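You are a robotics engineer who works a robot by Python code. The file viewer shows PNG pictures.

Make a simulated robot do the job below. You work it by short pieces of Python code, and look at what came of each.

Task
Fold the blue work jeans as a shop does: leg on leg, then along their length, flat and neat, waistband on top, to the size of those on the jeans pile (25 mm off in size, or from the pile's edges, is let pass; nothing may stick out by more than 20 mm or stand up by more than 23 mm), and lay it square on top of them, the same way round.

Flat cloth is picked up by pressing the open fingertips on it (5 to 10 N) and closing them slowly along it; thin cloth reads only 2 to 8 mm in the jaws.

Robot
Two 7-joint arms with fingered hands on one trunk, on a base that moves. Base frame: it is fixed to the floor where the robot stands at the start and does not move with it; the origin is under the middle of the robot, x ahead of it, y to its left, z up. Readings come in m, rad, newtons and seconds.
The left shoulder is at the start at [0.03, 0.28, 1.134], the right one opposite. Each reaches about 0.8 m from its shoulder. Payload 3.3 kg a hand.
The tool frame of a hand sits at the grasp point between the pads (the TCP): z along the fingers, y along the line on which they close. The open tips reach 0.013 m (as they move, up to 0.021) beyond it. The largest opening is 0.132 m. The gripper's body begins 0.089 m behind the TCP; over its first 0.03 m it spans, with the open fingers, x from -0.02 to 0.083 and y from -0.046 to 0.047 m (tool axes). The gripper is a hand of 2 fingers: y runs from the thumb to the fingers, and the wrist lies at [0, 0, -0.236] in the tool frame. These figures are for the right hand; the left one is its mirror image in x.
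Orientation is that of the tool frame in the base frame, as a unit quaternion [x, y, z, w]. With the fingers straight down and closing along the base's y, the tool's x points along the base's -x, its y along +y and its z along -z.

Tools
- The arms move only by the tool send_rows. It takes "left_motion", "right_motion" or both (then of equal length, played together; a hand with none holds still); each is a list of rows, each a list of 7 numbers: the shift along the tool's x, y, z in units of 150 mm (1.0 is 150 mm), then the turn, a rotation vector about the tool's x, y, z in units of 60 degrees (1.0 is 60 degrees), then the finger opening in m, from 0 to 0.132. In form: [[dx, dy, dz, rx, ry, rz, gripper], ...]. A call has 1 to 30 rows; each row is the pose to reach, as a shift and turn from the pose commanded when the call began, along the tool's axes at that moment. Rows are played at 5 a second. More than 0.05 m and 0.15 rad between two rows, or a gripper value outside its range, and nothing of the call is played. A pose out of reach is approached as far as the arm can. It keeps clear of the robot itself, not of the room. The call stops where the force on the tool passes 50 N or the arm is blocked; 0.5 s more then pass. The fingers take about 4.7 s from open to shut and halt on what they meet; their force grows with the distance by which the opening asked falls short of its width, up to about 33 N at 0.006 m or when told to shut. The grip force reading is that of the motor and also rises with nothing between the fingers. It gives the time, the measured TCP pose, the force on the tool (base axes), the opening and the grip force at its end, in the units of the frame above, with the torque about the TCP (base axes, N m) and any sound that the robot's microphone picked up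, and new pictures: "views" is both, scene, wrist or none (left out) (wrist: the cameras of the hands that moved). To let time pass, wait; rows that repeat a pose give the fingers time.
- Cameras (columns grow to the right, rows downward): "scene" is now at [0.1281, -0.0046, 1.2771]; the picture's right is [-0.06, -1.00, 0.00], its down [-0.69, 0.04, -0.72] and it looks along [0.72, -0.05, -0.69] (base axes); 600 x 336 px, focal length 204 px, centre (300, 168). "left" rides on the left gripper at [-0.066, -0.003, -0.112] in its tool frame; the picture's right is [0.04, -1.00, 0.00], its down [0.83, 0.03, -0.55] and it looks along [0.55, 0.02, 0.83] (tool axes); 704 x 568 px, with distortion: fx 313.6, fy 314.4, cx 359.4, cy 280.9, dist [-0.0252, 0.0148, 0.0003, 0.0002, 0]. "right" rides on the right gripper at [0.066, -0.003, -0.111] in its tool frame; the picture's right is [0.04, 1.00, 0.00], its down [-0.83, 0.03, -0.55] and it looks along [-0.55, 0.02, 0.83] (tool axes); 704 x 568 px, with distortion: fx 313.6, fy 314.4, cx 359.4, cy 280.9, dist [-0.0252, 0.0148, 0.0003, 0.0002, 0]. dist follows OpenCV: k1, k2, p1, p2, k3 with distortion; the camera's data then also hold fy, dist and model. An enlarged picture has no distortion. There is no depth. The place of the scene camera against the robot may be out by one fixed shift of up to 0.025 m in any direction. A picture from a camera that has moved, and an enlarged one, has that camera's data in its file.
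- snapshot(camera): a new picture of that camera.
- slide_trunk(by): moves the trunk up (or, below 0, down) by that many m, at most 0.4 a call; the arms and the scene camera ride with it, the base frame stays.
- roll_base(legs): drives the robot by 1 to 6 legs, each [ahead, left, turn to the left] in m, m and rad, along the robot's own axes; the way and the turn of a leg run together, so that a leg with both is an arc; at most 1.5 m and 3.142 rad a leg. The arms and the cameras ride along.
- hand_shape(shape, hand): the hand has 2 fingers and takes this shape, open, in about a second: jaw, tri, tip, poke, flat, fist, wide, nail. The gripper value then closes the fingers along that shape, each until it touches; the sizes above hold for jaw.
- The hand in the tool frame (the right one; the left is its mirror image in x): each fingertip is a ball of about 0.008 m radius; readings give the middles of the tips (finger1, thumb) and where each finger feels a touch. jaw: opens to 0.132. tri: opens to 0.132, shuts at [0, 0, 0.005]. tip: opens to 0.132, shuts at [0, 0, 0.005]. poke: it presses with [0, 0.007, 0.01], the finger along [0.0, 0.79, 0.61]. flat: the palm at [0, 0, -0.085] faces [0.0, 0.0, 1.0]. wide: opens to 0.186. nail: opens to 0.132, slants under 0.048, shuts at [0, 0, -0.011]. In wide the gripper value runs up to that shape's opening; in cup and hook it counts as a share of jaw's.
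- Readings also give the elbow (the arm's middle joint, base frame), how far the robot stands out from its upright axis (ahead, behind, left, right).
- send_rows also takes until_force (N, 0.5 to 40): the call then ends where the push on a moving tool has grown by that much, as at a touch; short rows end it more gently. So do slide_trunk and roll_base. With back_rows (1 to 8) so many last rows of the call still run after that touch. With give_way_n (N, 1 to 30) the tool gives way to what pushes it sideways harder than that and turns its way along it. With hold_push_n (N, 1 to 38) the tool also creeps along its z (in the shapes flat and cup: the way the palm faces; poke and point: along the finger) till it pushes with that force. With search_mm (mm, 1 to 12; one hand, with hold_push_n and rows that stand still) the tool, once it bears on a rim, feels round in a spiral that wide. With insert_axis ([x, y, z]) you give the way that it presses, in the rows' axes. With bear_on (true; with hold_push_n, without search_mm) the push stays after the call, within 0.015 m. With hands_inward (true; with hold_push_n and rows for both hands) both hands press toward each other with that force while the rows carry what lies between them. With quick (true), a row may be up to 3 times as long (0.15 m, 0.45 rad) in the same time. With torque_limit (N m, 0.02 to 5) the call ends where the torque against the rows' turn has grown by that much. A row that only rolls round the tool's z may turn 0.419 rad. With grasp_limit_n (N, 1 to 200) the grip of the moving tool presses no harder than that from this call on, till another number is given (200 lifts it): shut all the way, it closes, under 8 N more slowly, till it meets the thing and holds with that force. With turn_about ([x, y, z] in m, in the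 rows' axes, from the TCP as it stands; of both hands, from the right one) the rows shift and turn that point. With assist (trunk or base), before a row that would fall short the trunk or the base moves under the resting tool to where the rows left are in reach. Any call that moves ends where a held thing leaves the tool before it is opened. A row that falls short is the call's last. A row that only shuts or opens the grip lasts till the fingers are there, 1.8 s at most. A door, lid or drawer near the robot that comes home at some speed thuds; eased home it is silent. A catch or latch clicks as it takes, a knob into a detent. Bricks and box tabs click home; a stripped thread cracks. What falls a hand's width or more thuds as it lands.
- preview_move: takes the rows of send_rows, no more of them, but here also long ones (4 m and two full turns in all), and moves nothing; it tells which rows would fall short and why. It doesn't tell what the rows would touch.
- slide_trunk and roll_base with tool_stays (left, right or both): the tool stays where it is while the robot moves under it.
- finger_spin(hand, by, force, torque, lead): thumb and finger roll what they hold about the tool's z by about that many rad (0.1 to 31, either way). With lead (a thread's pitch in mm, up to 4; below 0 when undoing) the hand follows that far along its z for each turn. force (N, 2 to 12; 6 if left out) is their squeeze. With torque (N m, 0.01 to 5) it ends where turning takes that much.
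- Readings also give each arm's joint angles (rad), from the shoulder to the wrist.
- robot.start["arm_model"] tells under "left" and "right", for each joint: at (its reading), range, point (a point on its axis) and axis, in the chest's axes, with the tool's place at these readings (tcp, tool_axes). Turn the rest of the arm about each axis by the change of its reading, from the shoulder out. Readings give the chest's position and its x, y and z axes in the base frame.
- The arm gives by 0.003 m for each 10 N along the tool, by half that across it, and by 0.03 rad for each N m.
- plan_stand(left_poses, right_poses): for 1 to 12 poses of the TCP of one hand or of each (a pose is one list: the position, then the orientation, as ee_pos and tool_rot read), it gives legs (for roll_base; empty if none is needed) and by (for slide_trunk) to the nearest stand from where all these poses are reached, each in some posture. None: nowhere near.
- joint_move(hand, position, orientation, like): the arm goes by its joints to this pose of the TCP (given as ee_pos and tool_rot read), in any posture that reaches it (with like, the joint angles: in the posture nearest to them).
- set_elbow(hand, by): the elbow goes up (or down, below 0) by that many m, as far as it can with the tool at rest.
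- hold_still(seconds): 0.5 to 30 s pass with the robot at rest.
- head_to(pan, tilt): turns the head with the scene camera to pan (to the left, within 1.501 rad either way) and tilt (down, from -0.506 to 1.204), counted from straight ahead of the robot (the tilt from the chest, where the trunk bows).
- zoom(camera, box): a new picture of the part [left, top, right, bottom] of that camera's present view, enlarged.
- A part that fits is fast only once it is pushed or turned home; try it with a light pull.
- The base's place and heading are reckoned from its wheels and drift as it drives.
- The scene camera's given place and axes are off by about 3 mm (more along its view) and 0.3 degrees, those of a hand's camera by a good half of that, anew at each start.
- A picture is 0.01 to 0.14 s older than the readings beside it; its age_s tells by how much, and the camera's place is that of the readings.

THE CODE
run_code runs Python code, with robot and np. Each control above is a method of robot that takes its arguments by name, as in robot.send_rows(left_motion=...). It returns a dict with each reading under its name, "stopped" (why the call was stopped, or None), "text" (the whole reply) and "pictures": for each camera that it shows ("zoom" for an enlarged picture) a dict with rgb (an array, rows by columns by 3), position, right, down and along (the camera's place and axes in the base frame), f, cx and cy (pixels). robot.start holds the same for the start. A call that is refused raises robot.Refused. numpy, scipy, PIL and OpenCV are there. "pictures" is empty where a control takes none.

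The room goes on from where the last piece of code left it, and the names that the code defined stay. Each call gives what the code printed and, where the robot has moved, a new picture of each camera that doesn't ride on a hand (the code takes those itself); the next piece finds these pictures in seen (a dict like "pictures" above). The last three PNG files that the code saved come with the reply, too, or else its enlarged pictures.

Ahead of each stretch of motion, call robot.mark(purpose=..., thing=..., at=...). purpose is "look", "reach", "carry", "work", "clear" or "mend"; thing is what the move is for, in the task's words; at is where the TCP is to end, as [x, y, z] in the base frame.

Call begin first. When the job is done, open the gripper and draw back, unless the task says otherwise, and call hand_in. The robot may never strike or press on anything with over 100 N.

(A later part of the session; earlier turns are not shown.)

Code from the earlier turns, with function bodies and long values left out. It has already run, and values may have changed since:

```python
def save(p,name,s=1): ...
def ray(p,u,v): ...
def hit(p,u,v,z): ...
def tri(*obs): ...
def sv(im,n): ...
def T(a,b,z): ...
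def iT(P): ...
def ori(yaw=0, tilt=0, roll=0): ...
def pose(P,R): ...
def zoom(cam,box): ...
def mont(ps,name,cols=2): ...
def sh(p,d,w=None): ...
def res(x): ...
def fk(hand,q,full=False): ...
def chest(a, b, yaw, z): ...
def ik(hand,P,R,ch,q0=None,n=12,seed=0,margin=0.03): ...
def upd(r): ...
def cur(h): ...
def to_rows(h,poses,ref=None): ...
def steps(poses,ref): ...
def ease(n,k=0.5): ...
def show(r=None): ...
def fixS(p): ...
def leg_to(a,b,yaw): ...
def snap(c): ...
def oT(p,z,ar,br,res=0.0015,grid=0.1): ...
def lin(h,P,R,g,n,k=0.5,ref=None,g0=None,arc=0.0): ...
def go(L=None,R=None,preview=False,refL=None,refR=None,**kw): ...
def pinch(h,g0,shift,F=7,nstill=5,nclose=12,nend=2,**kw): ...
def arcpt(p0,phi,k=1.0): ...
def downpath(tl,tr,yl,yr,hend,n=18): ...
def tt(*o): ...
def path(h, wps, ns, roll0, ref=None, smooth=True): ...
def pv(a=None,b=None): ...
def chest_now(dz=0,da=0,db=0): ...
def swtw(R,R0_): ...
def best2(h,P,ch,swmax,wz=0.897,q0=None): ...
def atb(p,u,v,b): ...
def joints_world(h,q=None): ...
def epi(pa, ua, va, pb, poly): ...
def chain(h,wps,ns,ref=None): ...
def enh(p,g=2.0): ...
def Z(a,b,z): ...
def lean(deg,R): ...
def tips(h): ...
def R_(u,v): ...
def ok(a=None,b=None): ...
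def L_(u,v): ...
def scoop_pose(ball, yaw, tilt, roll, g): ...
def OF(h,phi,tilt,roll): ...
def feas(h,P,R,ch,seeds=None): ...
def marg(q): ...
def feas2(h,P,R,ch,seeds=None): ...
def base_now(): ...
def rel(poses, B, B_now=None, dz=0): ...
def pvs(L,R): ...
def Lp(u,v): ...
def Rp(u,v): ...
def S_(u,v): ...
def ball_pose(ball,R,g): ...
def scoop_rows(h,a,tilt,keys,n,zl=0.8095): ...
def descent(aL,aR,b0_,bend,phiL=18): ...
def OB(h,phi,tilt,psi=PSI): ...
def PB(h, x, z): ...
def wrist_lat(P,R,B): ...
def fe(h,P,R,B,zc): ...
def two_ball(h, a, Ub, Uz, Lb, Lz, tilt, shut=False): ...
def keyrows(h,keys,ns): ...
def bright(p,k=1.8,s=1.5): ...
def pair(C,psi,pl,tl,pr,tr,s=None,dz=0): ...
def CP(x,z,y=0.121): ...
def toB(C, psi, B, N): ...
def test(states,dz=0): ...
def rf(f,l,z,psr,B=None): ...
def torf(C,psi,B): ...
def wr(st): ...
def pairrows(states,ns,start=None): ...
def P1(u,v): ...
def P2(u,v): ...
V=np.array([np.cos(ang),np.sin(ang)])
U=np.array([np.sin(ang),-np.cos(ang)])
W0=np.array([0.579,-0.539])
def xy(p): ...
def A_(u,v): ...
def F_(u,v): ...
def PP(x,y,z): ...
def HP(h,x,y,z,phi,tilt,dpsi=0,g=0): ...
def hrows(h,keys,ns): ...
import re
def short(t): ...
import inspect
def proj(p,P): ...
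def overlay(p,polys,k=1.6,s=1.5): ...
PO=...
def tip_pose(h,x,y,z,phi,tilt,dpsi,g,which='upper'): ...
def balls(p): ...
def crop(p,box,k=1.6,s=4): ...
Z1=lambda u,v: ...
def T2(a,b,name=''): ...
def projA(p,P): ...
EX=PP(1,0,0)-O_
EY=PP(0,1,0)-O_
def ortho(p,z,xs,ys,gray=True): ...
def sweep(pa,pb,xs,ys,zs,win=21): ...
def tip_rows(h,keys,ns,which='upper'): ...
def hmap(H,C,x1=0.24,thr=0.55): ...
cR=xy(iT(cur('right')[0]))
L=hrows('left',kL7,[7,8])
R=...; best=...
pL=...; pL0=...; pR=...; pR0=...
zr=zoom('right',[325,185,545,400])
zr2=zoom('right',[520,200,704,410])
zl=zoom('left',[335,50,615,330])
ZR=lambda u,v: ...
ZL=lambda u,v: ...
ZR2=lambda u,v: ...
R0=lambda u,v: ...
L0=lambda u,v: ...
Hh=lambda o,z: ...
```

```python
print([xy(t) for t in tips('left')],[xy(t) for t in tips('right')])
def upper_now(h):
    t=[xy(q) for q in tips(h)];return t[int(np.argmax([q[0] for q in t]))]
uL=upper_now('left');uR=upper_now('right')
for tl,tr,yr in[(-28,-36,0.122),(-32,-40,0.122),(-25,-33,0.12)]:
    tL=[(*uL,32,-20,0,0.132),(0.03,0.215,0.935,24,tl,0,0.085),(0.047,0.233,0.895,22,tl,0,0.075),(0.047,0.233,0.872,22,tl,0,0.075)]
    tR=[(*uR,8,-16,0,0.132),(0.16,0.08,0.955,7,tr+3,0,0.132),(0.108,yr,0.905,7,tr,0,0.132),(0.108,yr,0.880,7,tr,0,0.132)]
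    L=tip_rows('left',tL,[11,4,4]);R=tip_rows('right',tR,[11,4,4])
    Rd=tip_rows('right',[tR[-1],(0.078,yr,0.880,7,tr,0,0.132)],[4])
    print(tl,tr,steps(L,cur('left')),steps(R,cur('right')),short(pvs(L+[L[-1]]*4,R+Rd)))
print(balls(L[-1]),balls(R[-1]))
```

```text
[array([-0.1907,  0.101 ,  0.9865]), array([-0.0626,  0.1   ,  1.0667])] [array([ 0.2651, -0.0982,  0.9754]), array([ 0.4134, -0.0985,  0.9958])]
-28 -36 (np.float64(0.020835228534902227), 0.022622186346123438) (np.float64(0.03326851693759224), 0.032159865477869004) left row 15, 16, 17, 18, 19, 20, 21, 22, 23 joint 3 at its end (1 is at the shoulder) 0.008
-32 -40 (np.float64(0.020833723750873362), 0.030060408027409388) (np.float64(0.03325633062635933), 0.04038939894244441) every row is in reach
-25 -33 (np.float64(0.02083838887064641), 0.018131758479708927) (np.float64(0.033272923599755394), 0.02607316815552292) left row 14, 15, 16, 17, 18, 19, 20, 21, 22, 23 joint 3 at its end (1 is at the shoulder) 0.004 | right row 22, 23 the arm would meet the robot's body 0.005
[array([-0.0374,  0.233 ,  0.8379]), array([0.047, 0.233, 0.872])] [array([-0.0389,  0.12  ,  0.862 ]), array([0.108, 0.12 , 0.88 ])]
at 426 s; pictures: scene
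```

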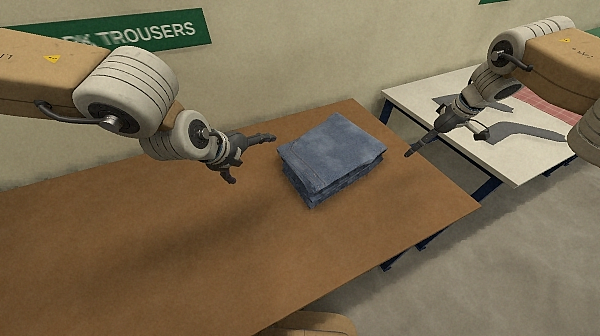

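```python
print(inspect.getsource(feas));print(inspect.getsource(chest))
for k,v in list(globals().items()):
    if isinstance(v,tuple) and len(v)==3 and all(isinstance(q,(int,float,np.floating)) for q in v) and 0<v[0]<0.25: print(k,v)
z2=zoom('scene',[200,250,420,336]);sv(bright(z2,1.8,2),'z.png')
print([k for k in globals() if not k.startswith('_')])
```

```text
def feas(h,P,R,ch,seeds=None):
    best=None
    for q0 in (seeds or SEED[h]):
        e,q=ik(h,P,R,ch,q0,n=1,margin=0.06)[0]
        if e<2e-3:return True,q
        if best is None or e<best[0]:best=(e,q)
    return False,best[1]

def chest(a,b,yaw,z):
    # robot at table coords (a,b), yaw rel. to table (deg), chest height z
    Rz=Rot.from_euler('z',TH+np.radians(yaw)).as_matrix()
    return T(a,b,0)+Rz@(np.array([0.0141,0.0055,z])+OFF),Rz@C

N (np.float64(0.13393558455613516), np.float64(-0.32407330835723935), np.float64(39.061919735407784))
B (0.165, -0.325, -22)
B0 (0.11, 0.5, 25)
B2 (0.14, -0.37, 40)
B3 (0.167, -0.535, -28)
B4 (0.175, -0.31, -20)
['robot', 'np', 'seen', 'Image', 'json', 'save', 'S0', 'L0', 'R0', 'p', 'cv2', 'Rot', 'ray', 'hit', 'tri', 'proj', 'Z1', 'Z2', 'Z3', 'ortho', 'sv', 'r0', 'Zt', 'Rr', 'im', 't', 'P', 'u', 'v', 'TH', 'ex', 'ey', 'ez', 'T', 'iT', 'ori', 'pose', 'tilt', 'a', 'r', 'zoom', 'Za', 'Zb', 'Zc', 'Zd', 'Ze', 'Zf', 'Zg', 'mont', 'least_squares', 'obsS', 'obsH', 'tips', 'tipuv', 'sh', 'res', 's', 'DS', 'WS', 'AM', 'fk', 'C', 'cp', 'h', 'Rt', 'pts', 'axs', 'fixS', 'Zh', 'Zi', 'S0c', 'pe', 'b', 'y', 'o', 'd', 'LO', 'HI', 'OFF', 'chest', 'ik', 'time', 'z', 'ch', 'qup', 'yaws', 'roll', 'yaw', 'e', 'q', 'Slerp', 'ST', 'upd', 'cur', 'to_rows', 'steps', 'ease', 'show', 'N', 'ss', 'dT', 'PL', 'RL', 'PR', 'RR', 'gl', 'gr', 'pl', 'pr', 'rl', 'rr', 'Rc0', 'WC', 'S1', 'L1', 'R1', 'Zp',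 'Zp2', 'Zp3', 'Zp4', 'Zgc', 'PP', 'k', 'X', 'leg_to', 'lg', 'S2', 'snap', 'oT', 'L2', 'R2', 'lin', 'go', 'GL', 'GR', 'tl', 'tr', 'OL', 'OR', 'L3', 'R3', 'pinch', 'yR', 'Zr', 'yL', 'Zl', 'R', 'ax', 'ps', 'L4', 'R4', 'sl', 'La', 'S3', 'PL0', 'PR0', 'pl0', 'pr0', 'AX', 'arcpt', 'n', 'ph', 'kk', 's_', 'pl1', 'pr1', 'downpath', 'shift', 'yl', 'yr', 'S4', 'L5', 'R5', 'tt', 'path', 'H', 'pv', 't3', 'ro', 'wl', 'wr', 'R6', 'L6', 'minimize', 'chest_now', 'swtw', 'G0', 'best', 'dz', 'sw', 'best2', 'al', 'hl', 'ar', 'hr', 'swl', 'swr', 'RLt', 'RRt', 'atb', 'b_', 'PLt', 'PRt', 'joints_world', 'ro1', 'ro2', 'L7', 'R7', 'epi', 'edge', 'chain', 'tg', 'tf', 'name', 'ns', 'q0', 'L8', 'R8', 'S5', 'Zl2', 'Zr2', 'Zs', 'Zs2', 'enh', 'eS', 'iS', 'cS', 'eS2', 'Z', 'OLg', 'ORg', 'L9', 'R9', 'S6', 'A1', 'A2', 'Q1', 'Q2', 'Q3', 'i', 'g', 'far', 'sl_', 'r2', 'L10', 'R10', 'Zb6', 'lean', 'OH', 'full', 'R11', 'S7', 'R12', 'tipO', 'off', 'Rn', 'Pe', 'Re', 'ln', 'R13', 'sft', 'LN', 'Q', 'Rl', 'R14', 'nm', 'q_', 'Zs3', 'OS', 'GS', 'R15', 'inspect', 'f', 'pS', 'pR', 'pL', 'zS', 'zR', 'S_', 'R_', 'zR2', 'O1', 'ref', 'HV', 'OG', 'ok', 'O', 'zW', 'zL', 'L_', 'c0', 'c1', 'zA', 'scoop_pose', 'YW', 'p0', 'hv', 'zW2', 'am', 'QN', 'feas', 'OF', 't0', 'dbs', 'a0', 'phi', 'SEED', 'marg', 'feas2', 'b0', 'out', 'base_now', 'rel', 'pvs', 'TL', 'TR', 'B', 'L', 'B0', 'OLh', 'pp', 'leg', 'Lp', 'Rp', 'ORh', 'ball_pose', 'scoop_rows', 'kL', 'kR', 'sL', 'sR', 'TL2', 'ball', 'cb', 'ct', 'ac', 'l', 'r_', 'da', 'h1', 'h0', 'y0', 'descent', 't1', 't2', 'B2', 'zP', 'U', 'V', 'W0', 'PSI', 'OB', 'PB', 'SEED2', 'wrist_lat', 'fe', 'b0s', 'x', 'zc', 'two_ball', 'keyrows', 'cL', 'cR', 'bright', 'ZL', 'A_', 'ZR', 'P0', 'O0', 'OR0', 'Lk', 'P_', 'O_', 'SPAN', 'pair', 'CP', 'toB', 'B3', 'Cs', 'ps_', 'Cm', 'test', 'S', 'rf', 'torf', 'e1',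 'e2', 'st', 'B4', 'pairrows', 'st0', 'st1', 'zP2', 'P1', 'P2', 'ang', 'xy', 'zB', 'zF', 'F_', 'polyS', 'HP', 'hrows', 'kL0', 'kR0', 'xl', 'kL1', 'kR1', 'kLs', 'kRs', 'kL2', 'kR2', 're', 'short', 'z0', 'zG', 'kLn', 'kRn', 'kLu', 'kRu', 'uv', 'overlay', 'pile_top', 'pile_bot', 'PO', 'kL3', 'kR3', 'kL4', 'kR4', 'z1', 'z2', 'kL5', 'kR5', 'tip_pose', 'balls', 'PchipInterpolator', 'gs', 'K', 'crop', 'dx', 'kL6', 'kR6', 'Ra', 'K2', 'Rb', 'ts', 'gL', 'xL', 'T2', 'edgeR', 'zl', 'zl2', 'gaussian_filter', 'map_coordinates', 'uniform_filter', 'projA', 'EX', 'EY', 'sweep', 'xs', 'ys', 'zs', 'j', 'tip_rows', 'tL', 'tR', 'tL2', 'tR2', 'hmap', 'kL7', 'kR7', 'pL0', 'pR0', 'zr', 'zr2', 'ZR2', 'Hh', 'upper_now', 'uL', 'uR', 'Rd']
at 426 s; pictures: z.png
```

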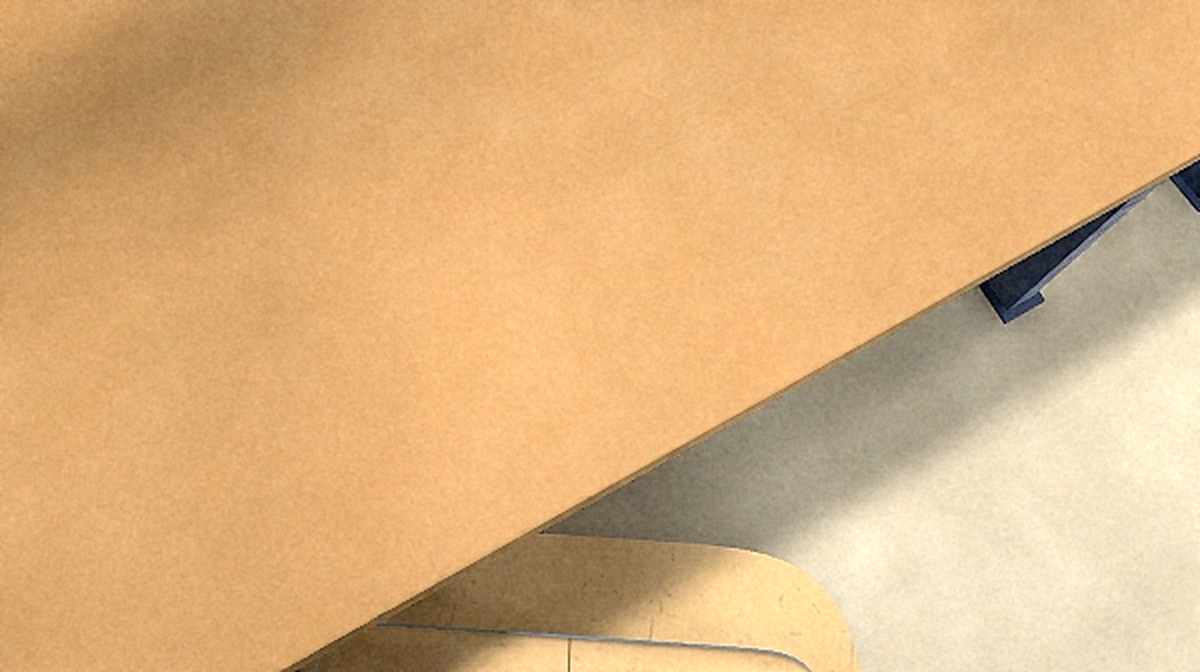

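```python
def plan1(tl=-22,tr=-22,lr=-8,yr=0.124):
    tL=[(-0.06,0.15,1.0,30,-20,0,0.12),(0.03,0.218,0.935,23,tl,0,0.085),(0.047,0.235,0.895,22,tl,0,0.075),(0.047,0.235,0.872,22,tl,0,0.075)]
    tR=[(0.30,0.0,0.99,0,-18,0,0.132),(0.16,0.09,0.95,lr,tr,0,0.132),(0.108,yr,0.905,lr,tr,0,0.132),(0.108,yr,0.880,lr,tr,0,0.132),(0.078,yr,0.880,lr,tr,0,0.132)]
    L=tip_rows('left',tL,[3,2,2]);R=tip_rows('right',tR,[2,2,1,2])
    return L,R
def plan2(l2=-30,t2=-25):
    tR=[(0.078,0.124,0.93,-8,-22,0,0.13),(0.35,0.135,0.93,l2,t2,0,0.06),(0.36,0.135,0.862,l2,t2,0,0.05),(0.33,0.135,0.862,l2,t2,0,0.02),(0.365,0.135,0.862,l2,t2,0,0.02),(0.40,0.135,0.865,l2,t2,0,0.05),(0.41,0.10,0.96,l2,t2,0,0.06)]
    return tip_rows('right',tR,[5,2,1,1,2,2])
L,R=plan1();R2=plan2()
for B in [(0.16,-0.60,0),(0.16,-0.60,8),(0.165,-0.56,8),(0.165,-0.62,4),(0.165,-0.58,14),(0.165,-0.64,8)]:
    print(B,short(pvs(rel(L+[L[-1]]*len(R2),B),rel(R+R2,B))))
print('base corner',[iT(hit(z2,u/2,v/2,z)).round(3) for z in(0.15,0.3) for u,v in[(770,555),(850,640)]])
```

```text
(0.16, -0.6, 0) left row 5, 6, 7, 8, 9, 10, 11, 12, 13, 14, 15, 16, 17, 18, 19, 20 joint 3 at its end (1 is at the shoulder) 0.011 | right row 4, 5, 6, 7, 8, 16, 17 the arm would meet the robot's body 0.032
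(0.16, -0.6, 8) left row 3, 4, 5, 6, 7, 8, 9, 10, 11, 12, 13, 14, 15, 16, 17, 18, 19, 20 joint 3 at its end (1 is at the shoulder) 0.005
(0.165, -0.56, 8) left row 3, 4, 5, 6, 7, 8, 9, 10, 11, 12, 13, 14, 15, 16, 17, 18, 19, 20 the arm would meet the robot's body 0.015
(0.165, -0.62, 4) left row 4, 5, 6, 7, 8, 9, 10, 11, 12, 13, 14, 15, 16, 17, 18, 19, 20 joint 3 at its end (1 is at the shoulder) 0.006 | right row 4, 5, 6, 7, 20 the arm would meet the robot's body 0.015
(0.165, -0.58, 14) left row 3, 4, 5, 6, 7, 8, 9, 10, 11, 12, 13, 14, 15, 16, 17, 18, 19, 20 the arm is stretched 0.044
(0.165, -0.64, 8) left row 4, 5, 6, 7, 8, 9, 10, 11, 12, 13, 14, 15, 16, 17, 18, 19, 20 joint 3 at its end (1 is at the shoulder) 0.026 | right row 6, 7 the arm would meet the robot's body 0.012
base corner [array([ 0.294, -0.595,  0.15 ]), array([ 0.213, -0.627,  0.15 ]), array([ 0.291, -0.567,  0.3  ]), array([ 0.22 , -0.595,  0.3  ])]
at 426 s; pictures: scene
```

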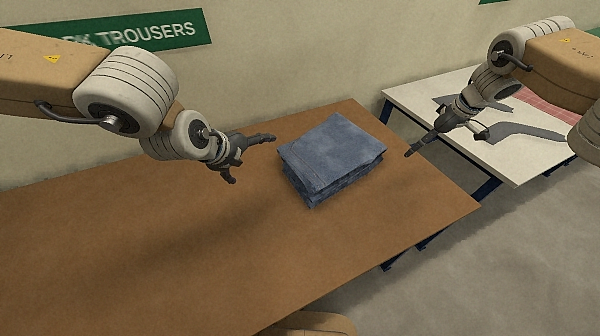

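```python
def nshort(t):
    m=re.findall(r'short by ([\d.]+)',t);return 'ok' if 'every row' in t else short(t)[-60:]
for B in [(0.168,-0.57,3),(0.168,-0.60,5),(0.168,-0.55,0),(0.168,-0.55,6)]:
    out=[]
    for tl in(-28,-34):
        L,R=plan1(tl=tl);out.append(('L',tl,nshort(pvs(rel(L,B),None))))
    for tr,lr in[(-22,-12),(-26,-15),(-26,-8)]:
        L,R=plan1(tr=tr,lr=lr);out.append(('R',tr,lr,nshort(pvs(None,rel(R,B)))))
    for l2,t2 in[(-30,-30),(-25,-32)]:
        L,R=plan1(tr=-26,lr=-15);R2=plan2(l2,t2);out.append(('R2',l2,t2,nshort(pvs(None,rel(R+R2,B)))))
    print(B);[print('   ',o) for o in out]
```

```text
(0.168, -0.57, 3)
    ('L', -28, ' row 5, 6, 7 joint 3 at its end (1 is at the shoulder) 0.009')
    ('L', -34, 'ok')
    ('R', -22, -12, 'ok')
    ('R', -26, -15, 'ok')
    ('R', -26, -8, 'ok')
    ('R2', -30, -30, 'ok')
    ('R2', -25, -32, 'ok')
(0.168, -0.6, 5)
    ('L', -28, ' row 5, 6, 7 joint 3 at its end (1 is at the shoulder) 0.011')
    ('L', -34, 'ok')
    ('R', -22, -12, 'ok')
    ('R', -26, -15, 'ok')
    ('R', -26, -8, 'ok')
    ('R2', -30, -30, 'ok')
    ('R2', -25, -32, 'ok')
(0.168, -0.55, 0)
    ('L', -28, 'eft row 6, 7 joint 3 at its end (1 is at the shoulder) 0.008')
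    ('L', -34, 'ok')
    ('R', -22, -12, 'ok')
    ('R', -26, -15, 'ok')
    ('R', -26, -8, 'ok')
    ('R2', -30, -30, 'ok')
    ('R2', -25, -32, 'ok')
(0.168, -0.55, 6)
    ('L', -28, 'left row 4, 5, 6, 7 the arm is stretched 0.022')
    ('L', -34, "eft row 4, 5, 6, 7 the arm would meet the robot's body 0.009")
    ('R', -22, -12, 'ok')
    ('R', -26, -15, 'ok')
    ('R', -26, -8, 'ok')
    ('R2', -30, -30, 'ok')
    ('R2', -25, -32, 'ok')
at 426 s; pictures: scene
```

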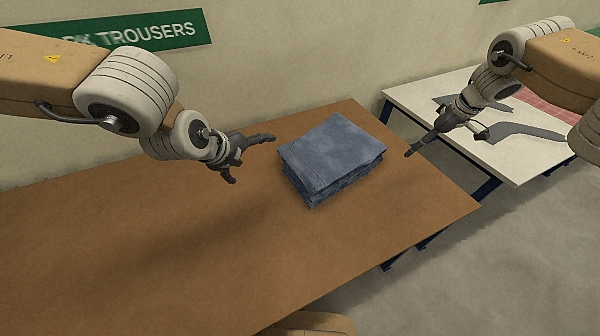

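```python
robot.mark(purpose='mend',thing='folded blue work jeans (about 2 cm too short: roll the fold longer)',at=[float(v) for v in PP(0.04,0.124,0.89)])
r=upd(robot.roll_base(legs=[leg_to(0.167,-0.565,2)]));show();print(r['stopped'])
pL=snap('left');pR=snap('right');pS=snap('scene')
pile_top=[(-0.0035,-0.002,0.84),(0.27,0.003,0.838),(0.363,0.019,0.838),(0.374,0.046,0.84),(0.374,0.277,0.843),(0.15,0.247,0.84),(0.032,0.25,0.84),(0.03,0.195,0.84),(-0.0024,0.189,0.846),(-0.0035,-0.002,0.84)]
mine=[(0.011,0.009,0.873),(0.26,-0.009,0.866),(0.352,0.0,0.875),(0.3415,0.274,0.889),(0.0167,0.246,0.874),(0.003,0.2,0.892),(0.011,0.009,0.873)]
PO=[(pile_top,(255,0,0)),(mine,(0,255,0))]
zF=zoom('scene',[240,90,440,215])
sv(overlay(pL,PO,1.4),'l.png');sv(overlay(pR,PO,1.3),'r.png');sv(overlay(zF,PO,1.6,2),'z.png')
print([xy(t) for t in tips('left')],[xy(t) for t in tips('right')])
```

```text
left T [ 0.6274 -0.3914  1.0298] F [ 0.1  0.1 -0.2] gap 0.1318 gf 0.0 q [1.925, 0.497, -1.92, 2.103, -1.075, -0.459, -0.819] elb [ 0.426 -0.156  1.343]
right T [ 0.7894 -0.8728  0.9894] F [-0.3  0.7  0.3] gap 0.13 gf 0.1 q [1.674, 0.29, -1.852, 0.438, -1.216, 0.284, -0.469] elb [ 0.489 -0.886  1.281]
t 427.9 base T [ 0.1653 -0.5603] yaw 2.56 chest [0.2777, -0.5213, 1.2616] stopped None
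None
[array([-0.189 ,  0.0484,  0.9864]), array([-0.0774,  0.1117,  1.0663])] [array([0.3053, 0.1038, 0.9751]), array([0.434 , 0.1776, 0.9952])]
at 428 s; pictures: scene, l.png, r.png, z.png
```

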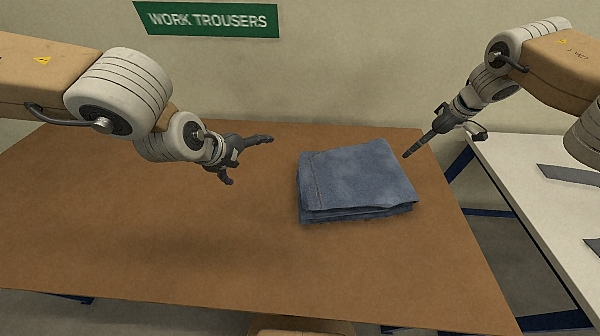

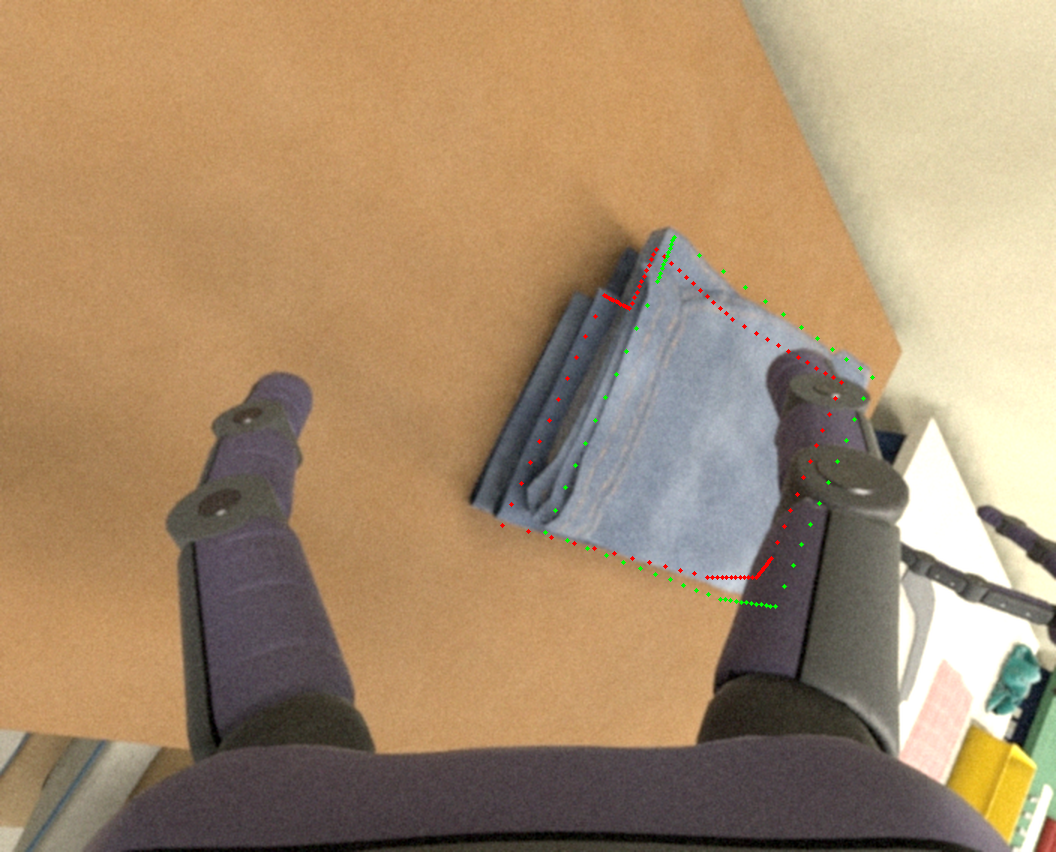

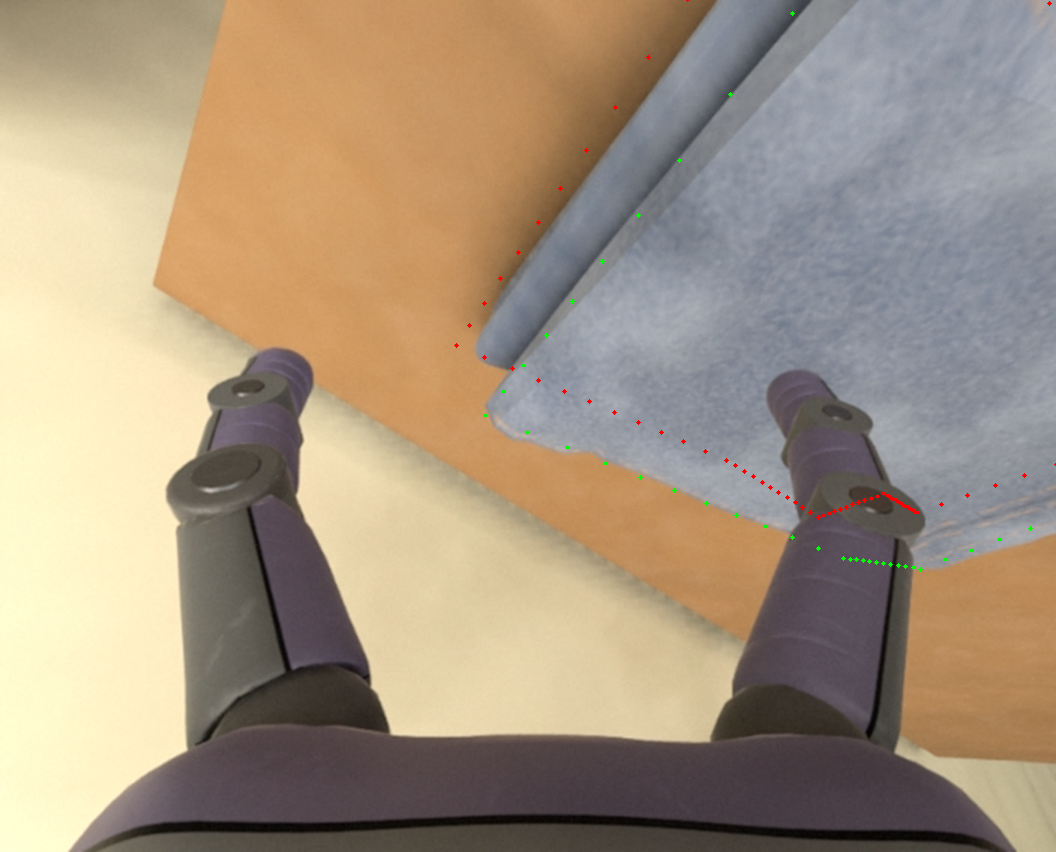

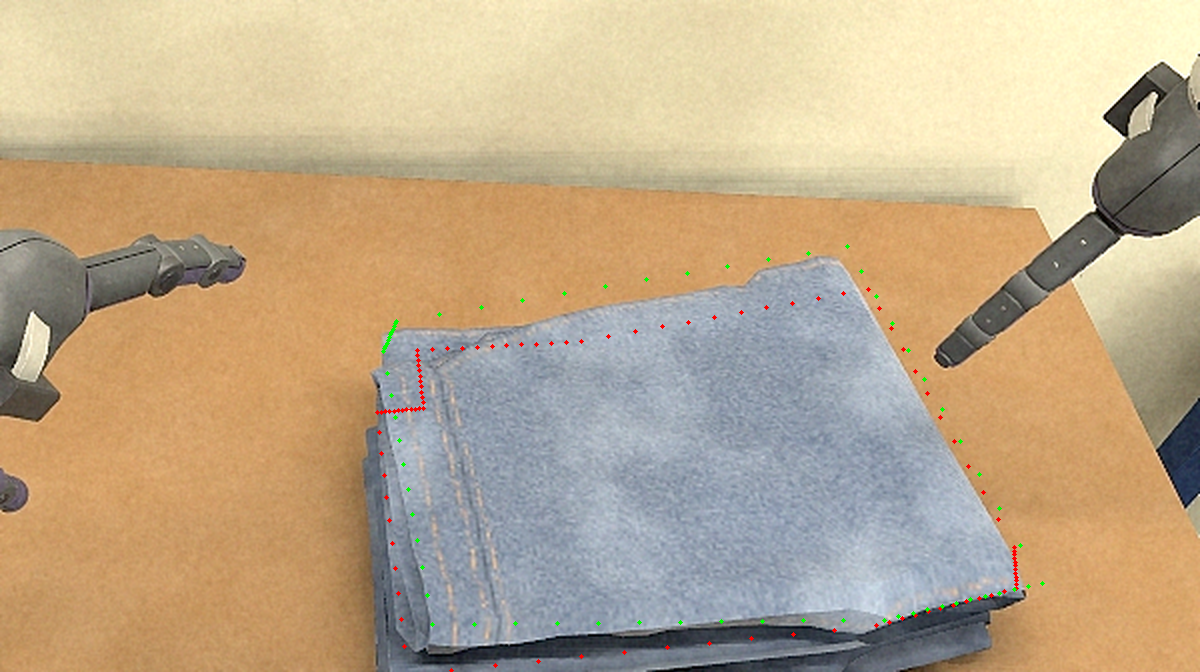

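```python
A=[(Hh(Lp(600,289),0.846),(-0.0024,0.189)),(Hh(Lp(498,514),0.838),(-0.0035,-0.002)),(Hh(Lp(668,227),0.874),(0.0167,0.246)),(Hh(Lp(574,295),0.819),(-0.0055,0.187))]
for a,b in A: print(a,b,(a[:2]-b).round(4))
print('pile apex',[Hh(Rp(*uv),0.84) for uv in[(716,0),(600,165),(480,338)]],Hh(Rp(492,366),0.845))
print('mine apex',[Hh(Rp(*uv),0.873) for uv in[(815,0),(660,178),(520,362),(487,405)]])
print(xy(iT(np.array(pR['position']))))
print('table corner',iT(hit(*Lp(902,351),0.802)),iT(hit(*Rp(154,286),0.802)))
```

```text
[-0.0083  0.1913  0.846 ] (-0.0024, 0.189) [-0.0059  0.0023]
[-0.0098  0.0047  0.838 ] (-0.0035, -0.002) [-0.0063  0.0067]
[0.0075 0.2485 0.874 ] (0.0167, 0.246) [-0.0092  0.0025]
[-0.0113  0.1861  0.819 ] (-0.0055, 0.187) [-0.0058 -0.0009]
pile apex [array([0.3651, 0.0616, 0.84  ]), array([0.3648, 0.1317, 0.84  ]), array([0.3633, 0.2636, 0.84  ])] [0.3464 0.276  0.845 ]
mine apex [array([0.3459, 0.0442, 0.873 ]), array([0.3478, 0.1106, 0.873 ]), array([0.3419, 0.2352, 0.873 ]), array([0.3399, 0.2827, 0.873 ])]
[0.4069 0.0531 1.0772]
table corner [ 1.10538992 -1.03049063  0.802     ] [ 1.10931029 -1.03484554  0.802     ]
at 428 s; pictures: none, as the robot has not moved
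```

```python
W0=W0+U*(-0.008)+V*0.002;O_=PP(0,0,0)
dps=base_now()[2]+27.46
uL=upper_now('left');uR=upper_now('right');print(uL,uR,dps)
tl=-34;tr=-24;lr=-8;yr=0.124
tL=[(*uL,32,-20,dps,0.132),(0.03,0.220,0.94,23,tl+2,6,0.085),(0.046,0.236,0.897,22,tl,0,0.075),(0.046,0.236,0.876,22,tl,0,0.075)]
tR=[(*uR,8,-16,dps,0.132),(0.17,0.125,0.95,lr+2,tr+1,5,0.132),(0.108,yr,0.907,lr,tr,0,0.132),(0.108,yr,0.882,lr,tr,0,0.132)]
L=tip_rows('left',tL,[11,4,5]);R=tip_rows('right',tR,[11,4,5])
print(steps(L,cur('left')),steps(R,cur('right')),short(pvs(L,R)))
print(balls(L[-1]),balls(R[-1]),[balls(p)[0] for p in R[::3]])
```

```text
[-0.0694  0.1097  1.0663] [0.442  0.1756 0.9952] 30.024508185574344
(np.float64(0.021684169194452246), 0.0430057095072332) (np.float64(0.029697510775777352), 0.0545789095493128) every row is in reach
[array([-0.0384,  0.236 ,  0.8419]), array([0.046, 0.236, 0.876])] [array([-0.0386,  0.124 ,  0.9026]), array([0.108, 0.124, 0.882])] [array([0.2952, 0.1015, 0.977 ]), array([0.2172, 0.0999, 0.9831]), array([0.1267, 0.1014, 0.9818]), array([0.0425, 0.1089, 0.9699]), array([-0.0295,  0.1223,  0.939 ]), array([-0.0386,  0.124 ,  0.9144]), array([-0.0386,  0.124 ,  0.9039])]
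at 428 s; pictures: scene
```

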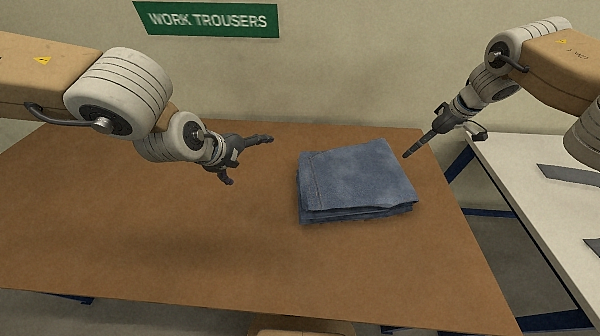

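```python
tL[-1]=(0.046,0.236,0.870,22,tl,0,0.075);tR[-1]=(0.108,yr,0.878,lr,tr,0,0.132)
L=tip_rows('left',tL,[11,4,6]);R=tip_rows('right',tR,[11,4,6])
def look(box=(240,100,440,240),ov=True):
    global pL,pR,zF
    pL=snap('left');pR=snap('right');zF=zoom('scene',list(box));P_=PO if ov else []
    sv(overlay(pL,P_,1.4),'l.png');sv(overlay(pR,P_,1.3),'r.png');sv(overlay(zF,P_,1.6,2),'z.png')
    print([xy(t) for t in tips('left')],[xy(t) for t in tips('right')])
if ok(L,R):
    r=go(L=L,R=R,views='none');look()
```

```text
left T [ 0.8114 -0.4866  0.8552] F [0.1 0.5 2. ] gap 0.0759 gf 0.1 q [1.274, -0.297, -2.468, 0.244, -0.379, 0.194, -1.726] elb [ 0.433 -0.373  1.158]
right T [ 0.7042 -0.5391  0.8925] F [0.1 0.8 4.4] gap 0.1302 gf 0.2 q [1.361, -0.12, -1.546, 0.831, -1.042, -0.387, 0.684] elb [ 0.477 -0.767  1.2  ]
t 433.0 base T [ 0.1653 -0.5602] yaw 2.56 chest [0.2768, -0.5203, 1.2615] stopped None
[array([-0.0369,  0.2397,  0.8343]), array([0.049 , 0.2392, 0.8689])] [array([-0.041 ,  0.1227,  0.8978]), array([0.1066, 0.1225, 0.8784])]
at 434 s; pictures: scene, l.png, r.png, z.png
```

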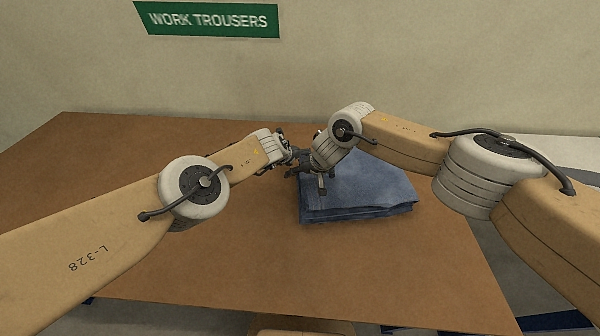

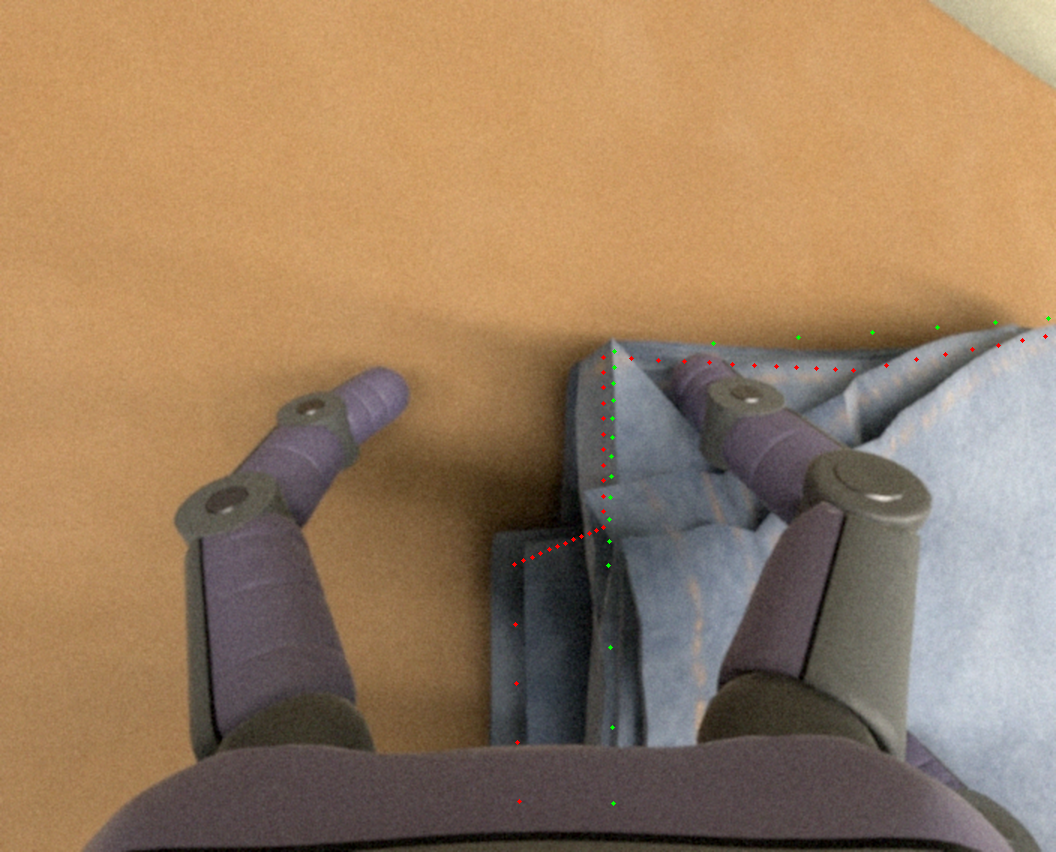

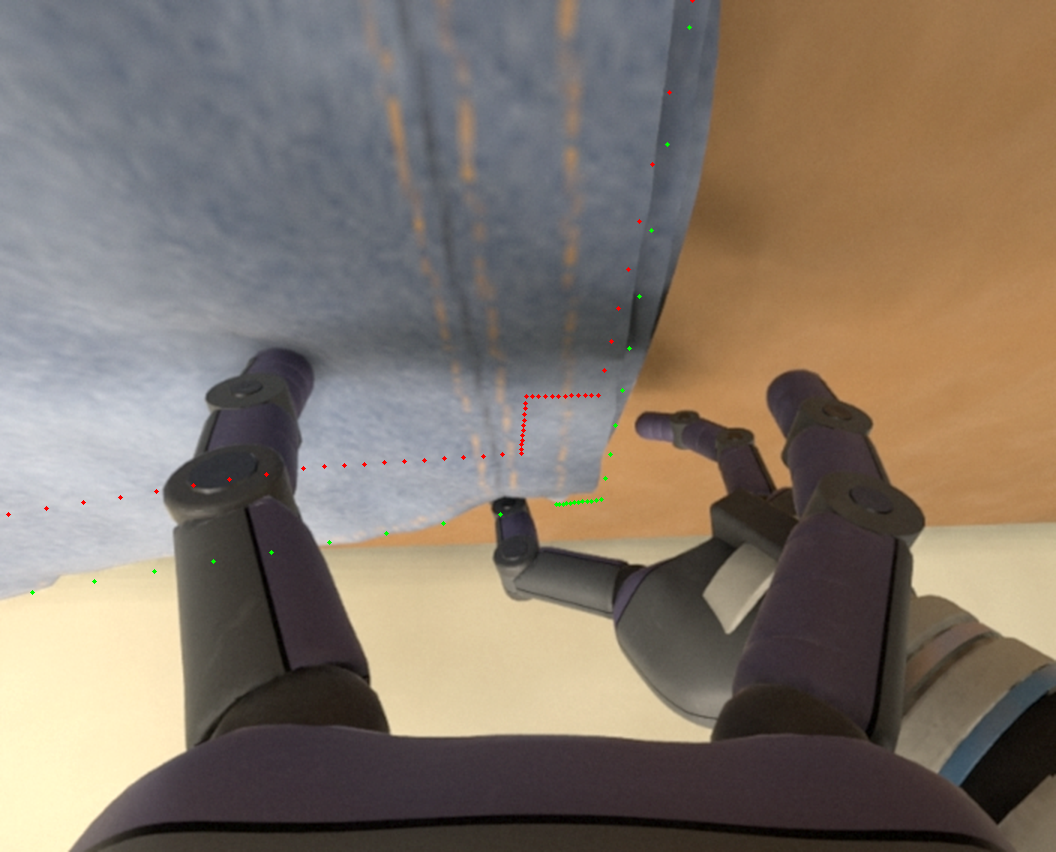

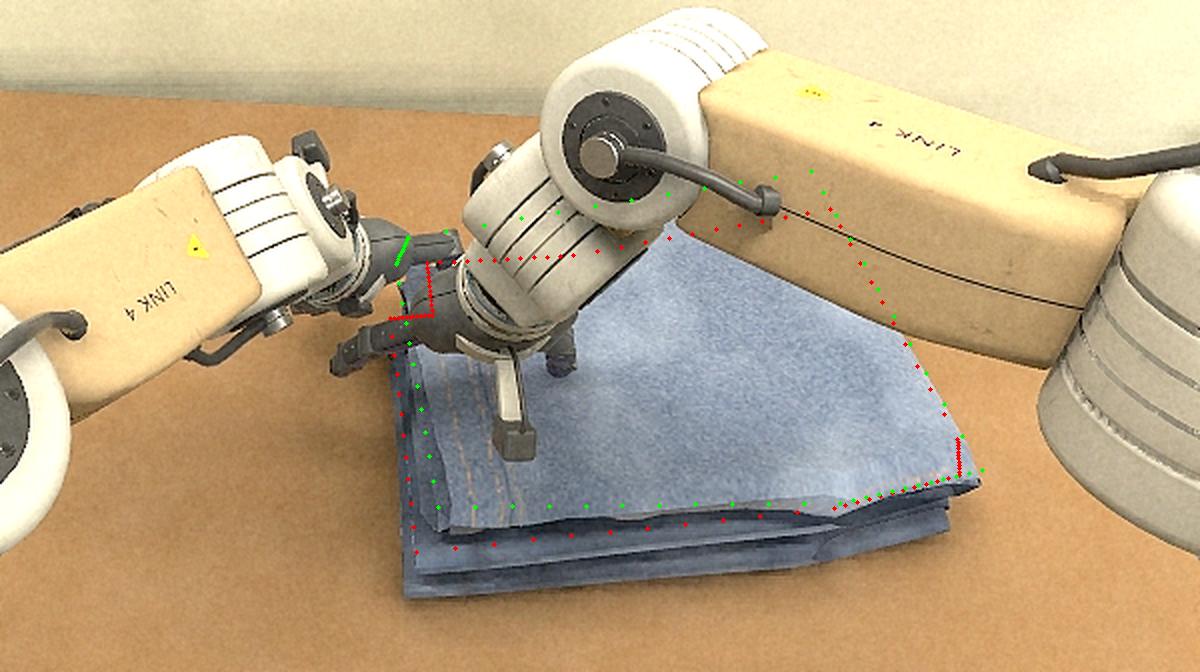

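```python
pLa,pRa,zFa=pL,pR,zF
def shift_rows(h,ds,g=None):
    P,R_=cur(h);g=g if g is not None else (0.075 if h=='left' else 0.132)
    return [(P+EX*d[0]+EY*d[1]+np.array([0,0,d[2]]),R_,g) for d in ds]
L=shift_rows('left',[(0,0,-0.002)]*5);R=shift_rows('right',[(-x,0,0) for x in(0.001,0.004,0.008,0.011,0.013)])
robot.mark(purpose='work',thing='top layer of the blue work jeans (slide left to lengthen the fold)',at=[float(v) for v in R[-1][0]])
if ok(L,R):
    r=go(L=L,R=R,views='none');look(ov=False)
    mont([bright(zFa,1.6,2)[200:620,330:1030],bright(zF,1.6,2)[200:620,330:1030]],'z.png',1)
    mont([bright(pLa,1.4,1.5)[280:760,450:1056],bright(pL,1.4,1.5)[280:760,450:1056]],'l.png',2)
```

```text
left T [ 0.8116 -0.4871  0.8542] F [0.3 0.6 4.1] gap 0.0759 gf 0.0 q [1.285, -0.29, -2.503, 0.272, -0.358, 0.19, -1.681] elb [ 0.435 -0.371  1.159]
right T [ 0.7016 -0.5277  0.8926] F [ 0.6 -1.1  4.2] gap 0.1304 gf 0.0 q [1.363, -0.168, -1.548, 0.777, -1.04, -0.386, 0.681] elb [ 0.473 -0.754  1.201]
t 436.1 base T [ 0.1653 -0.5602] yaw 2.56 chest [0.2766, -0.5206, 1.2609] stopped None
[array([-0.0363,  0.2397,  0.8331]), array([0.0483, 0.2387, 0.8673])] [array([-0.0527,  0.1225,  0.8978]), array([0.0962, 0.1227, 0.8784])]
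at 437 s; pictures: scene, r.png, z.png, l.png
```

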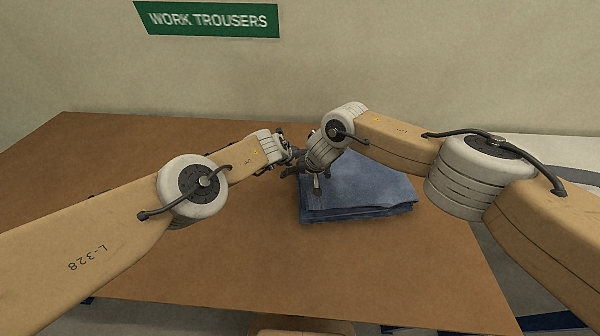

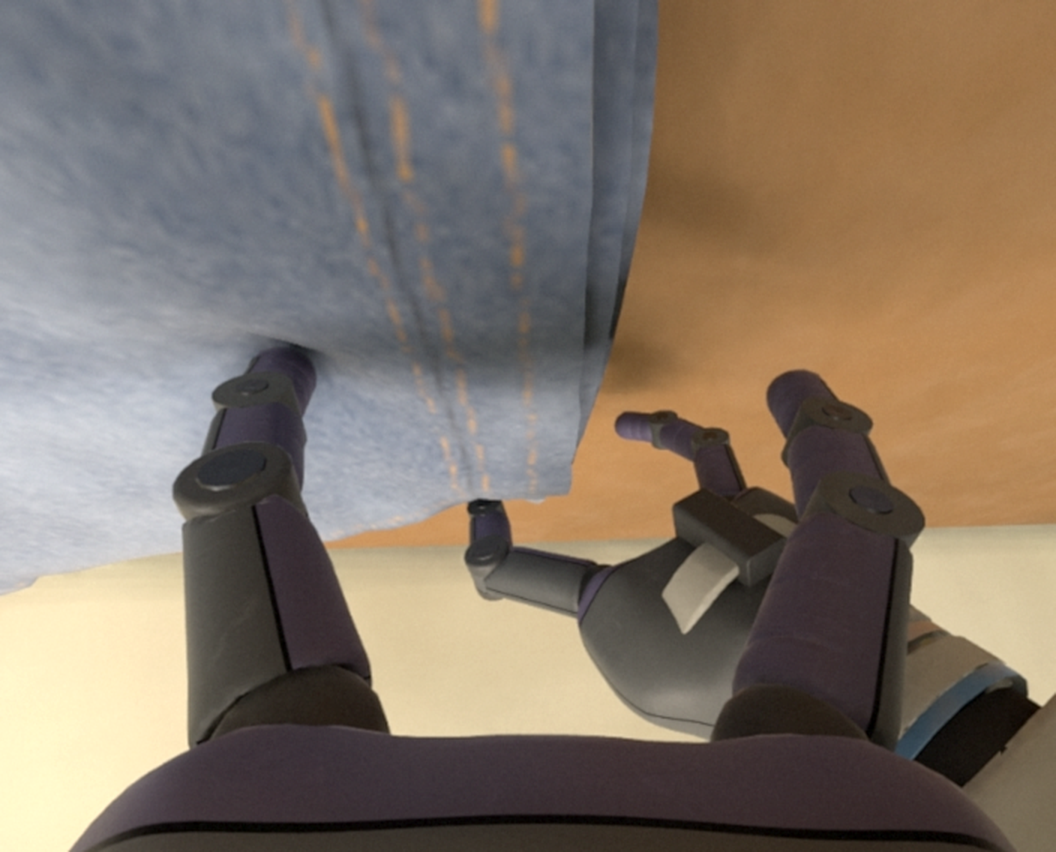

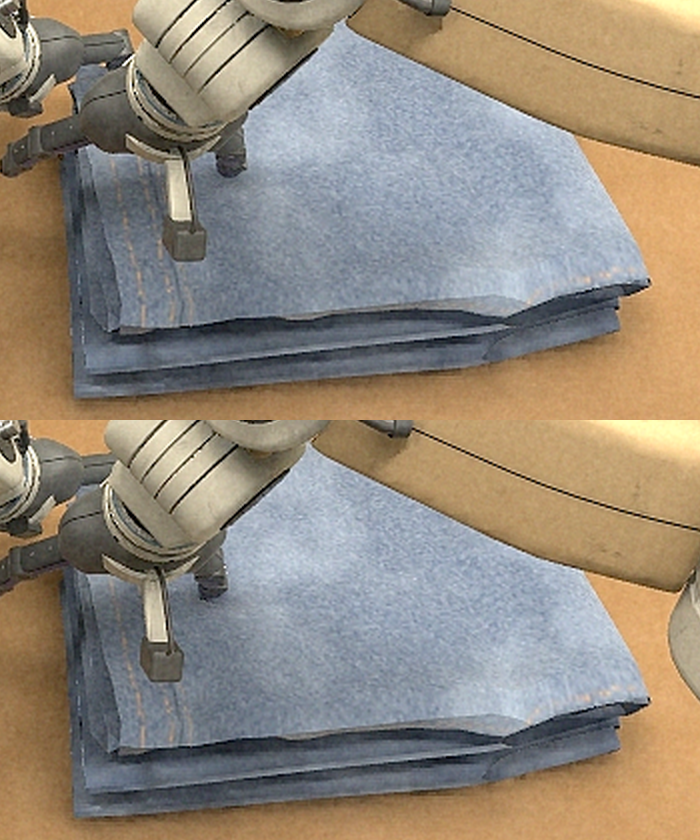

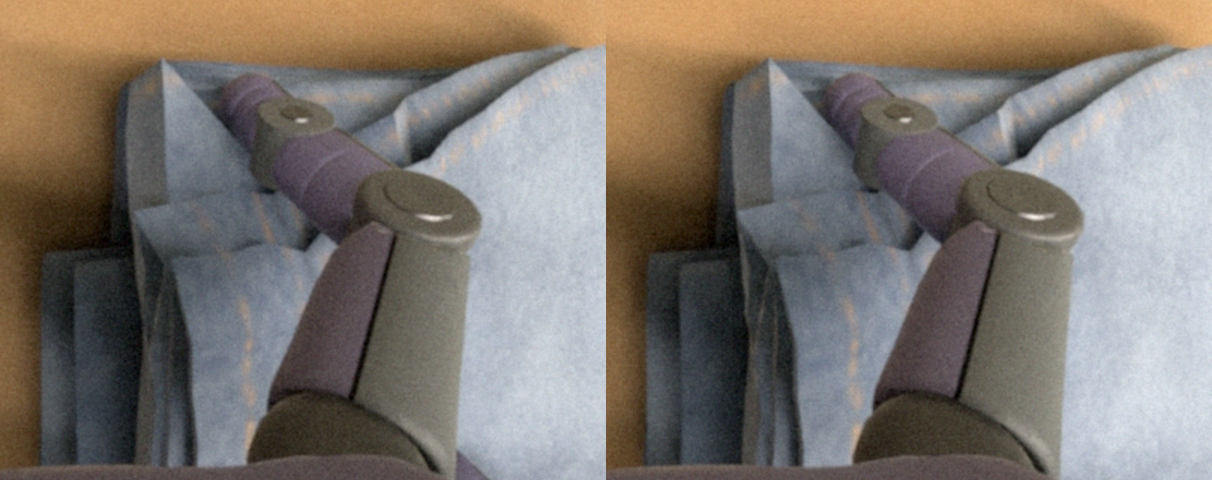

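```python
pLa,pRa,zFa=pL,pR,zF
L=shift_rows('left',[(0,0,-0.0015)]*8);R=shift_rows('right',[(0,0,-0.0025),(0,0,-0.004)]+[(-x,0,-0.004) for x in(0.002,0.005,0.008,0.011,0.013,0.014)])
if ok(L,R):
    r=go(L=L,R=R,views='none');look(ov=False)
    mont([bright(zFa,1.6,2)[200:620,330:1030],bright(zF,1.6,2)[200:620,330:1030]],'z.png',1)
    mont([bright(pLa,1.4,1.5)[280:760,450:1056],bright(pL,1.4,1.5)[280:760,450:1056]],'l.png',2)
```

```text
left T [ 0.8113 -0.4866  0.8542] F [0.6 0.6 4.4] gap 0.0761 gf 0.0 q [1.29, -0.283, -2.492, 0.29, -0.36, 0.178, -1.688] elb [ 0.436 -0.369  1.161]
right T [ 0.6998 -0.5151  0.8899] F [ 1.3 -2.7  6.5] gap 0.1304 gf 0.0 q [1.36, -0.236, -1.559, 0.682, -1.026, -0.375, 0.656] elb [ 0.465 -0.735  1.201]
t 441.0 base T [ 0.1652 -0.5603] yaw 2.56 chest [0.2764, -0.5209, 1.2609] stopped None
[array([-0.0369,  0.2395,  0.8331]), array([0.0478, 0.2384, 0.8673])] [array([-0.0654,  0.1234,  0.8945]), array([0.084 , 0.1222, 0.8775])]
at 441 s; pictures: scene, r.png, z.png, l.png
```

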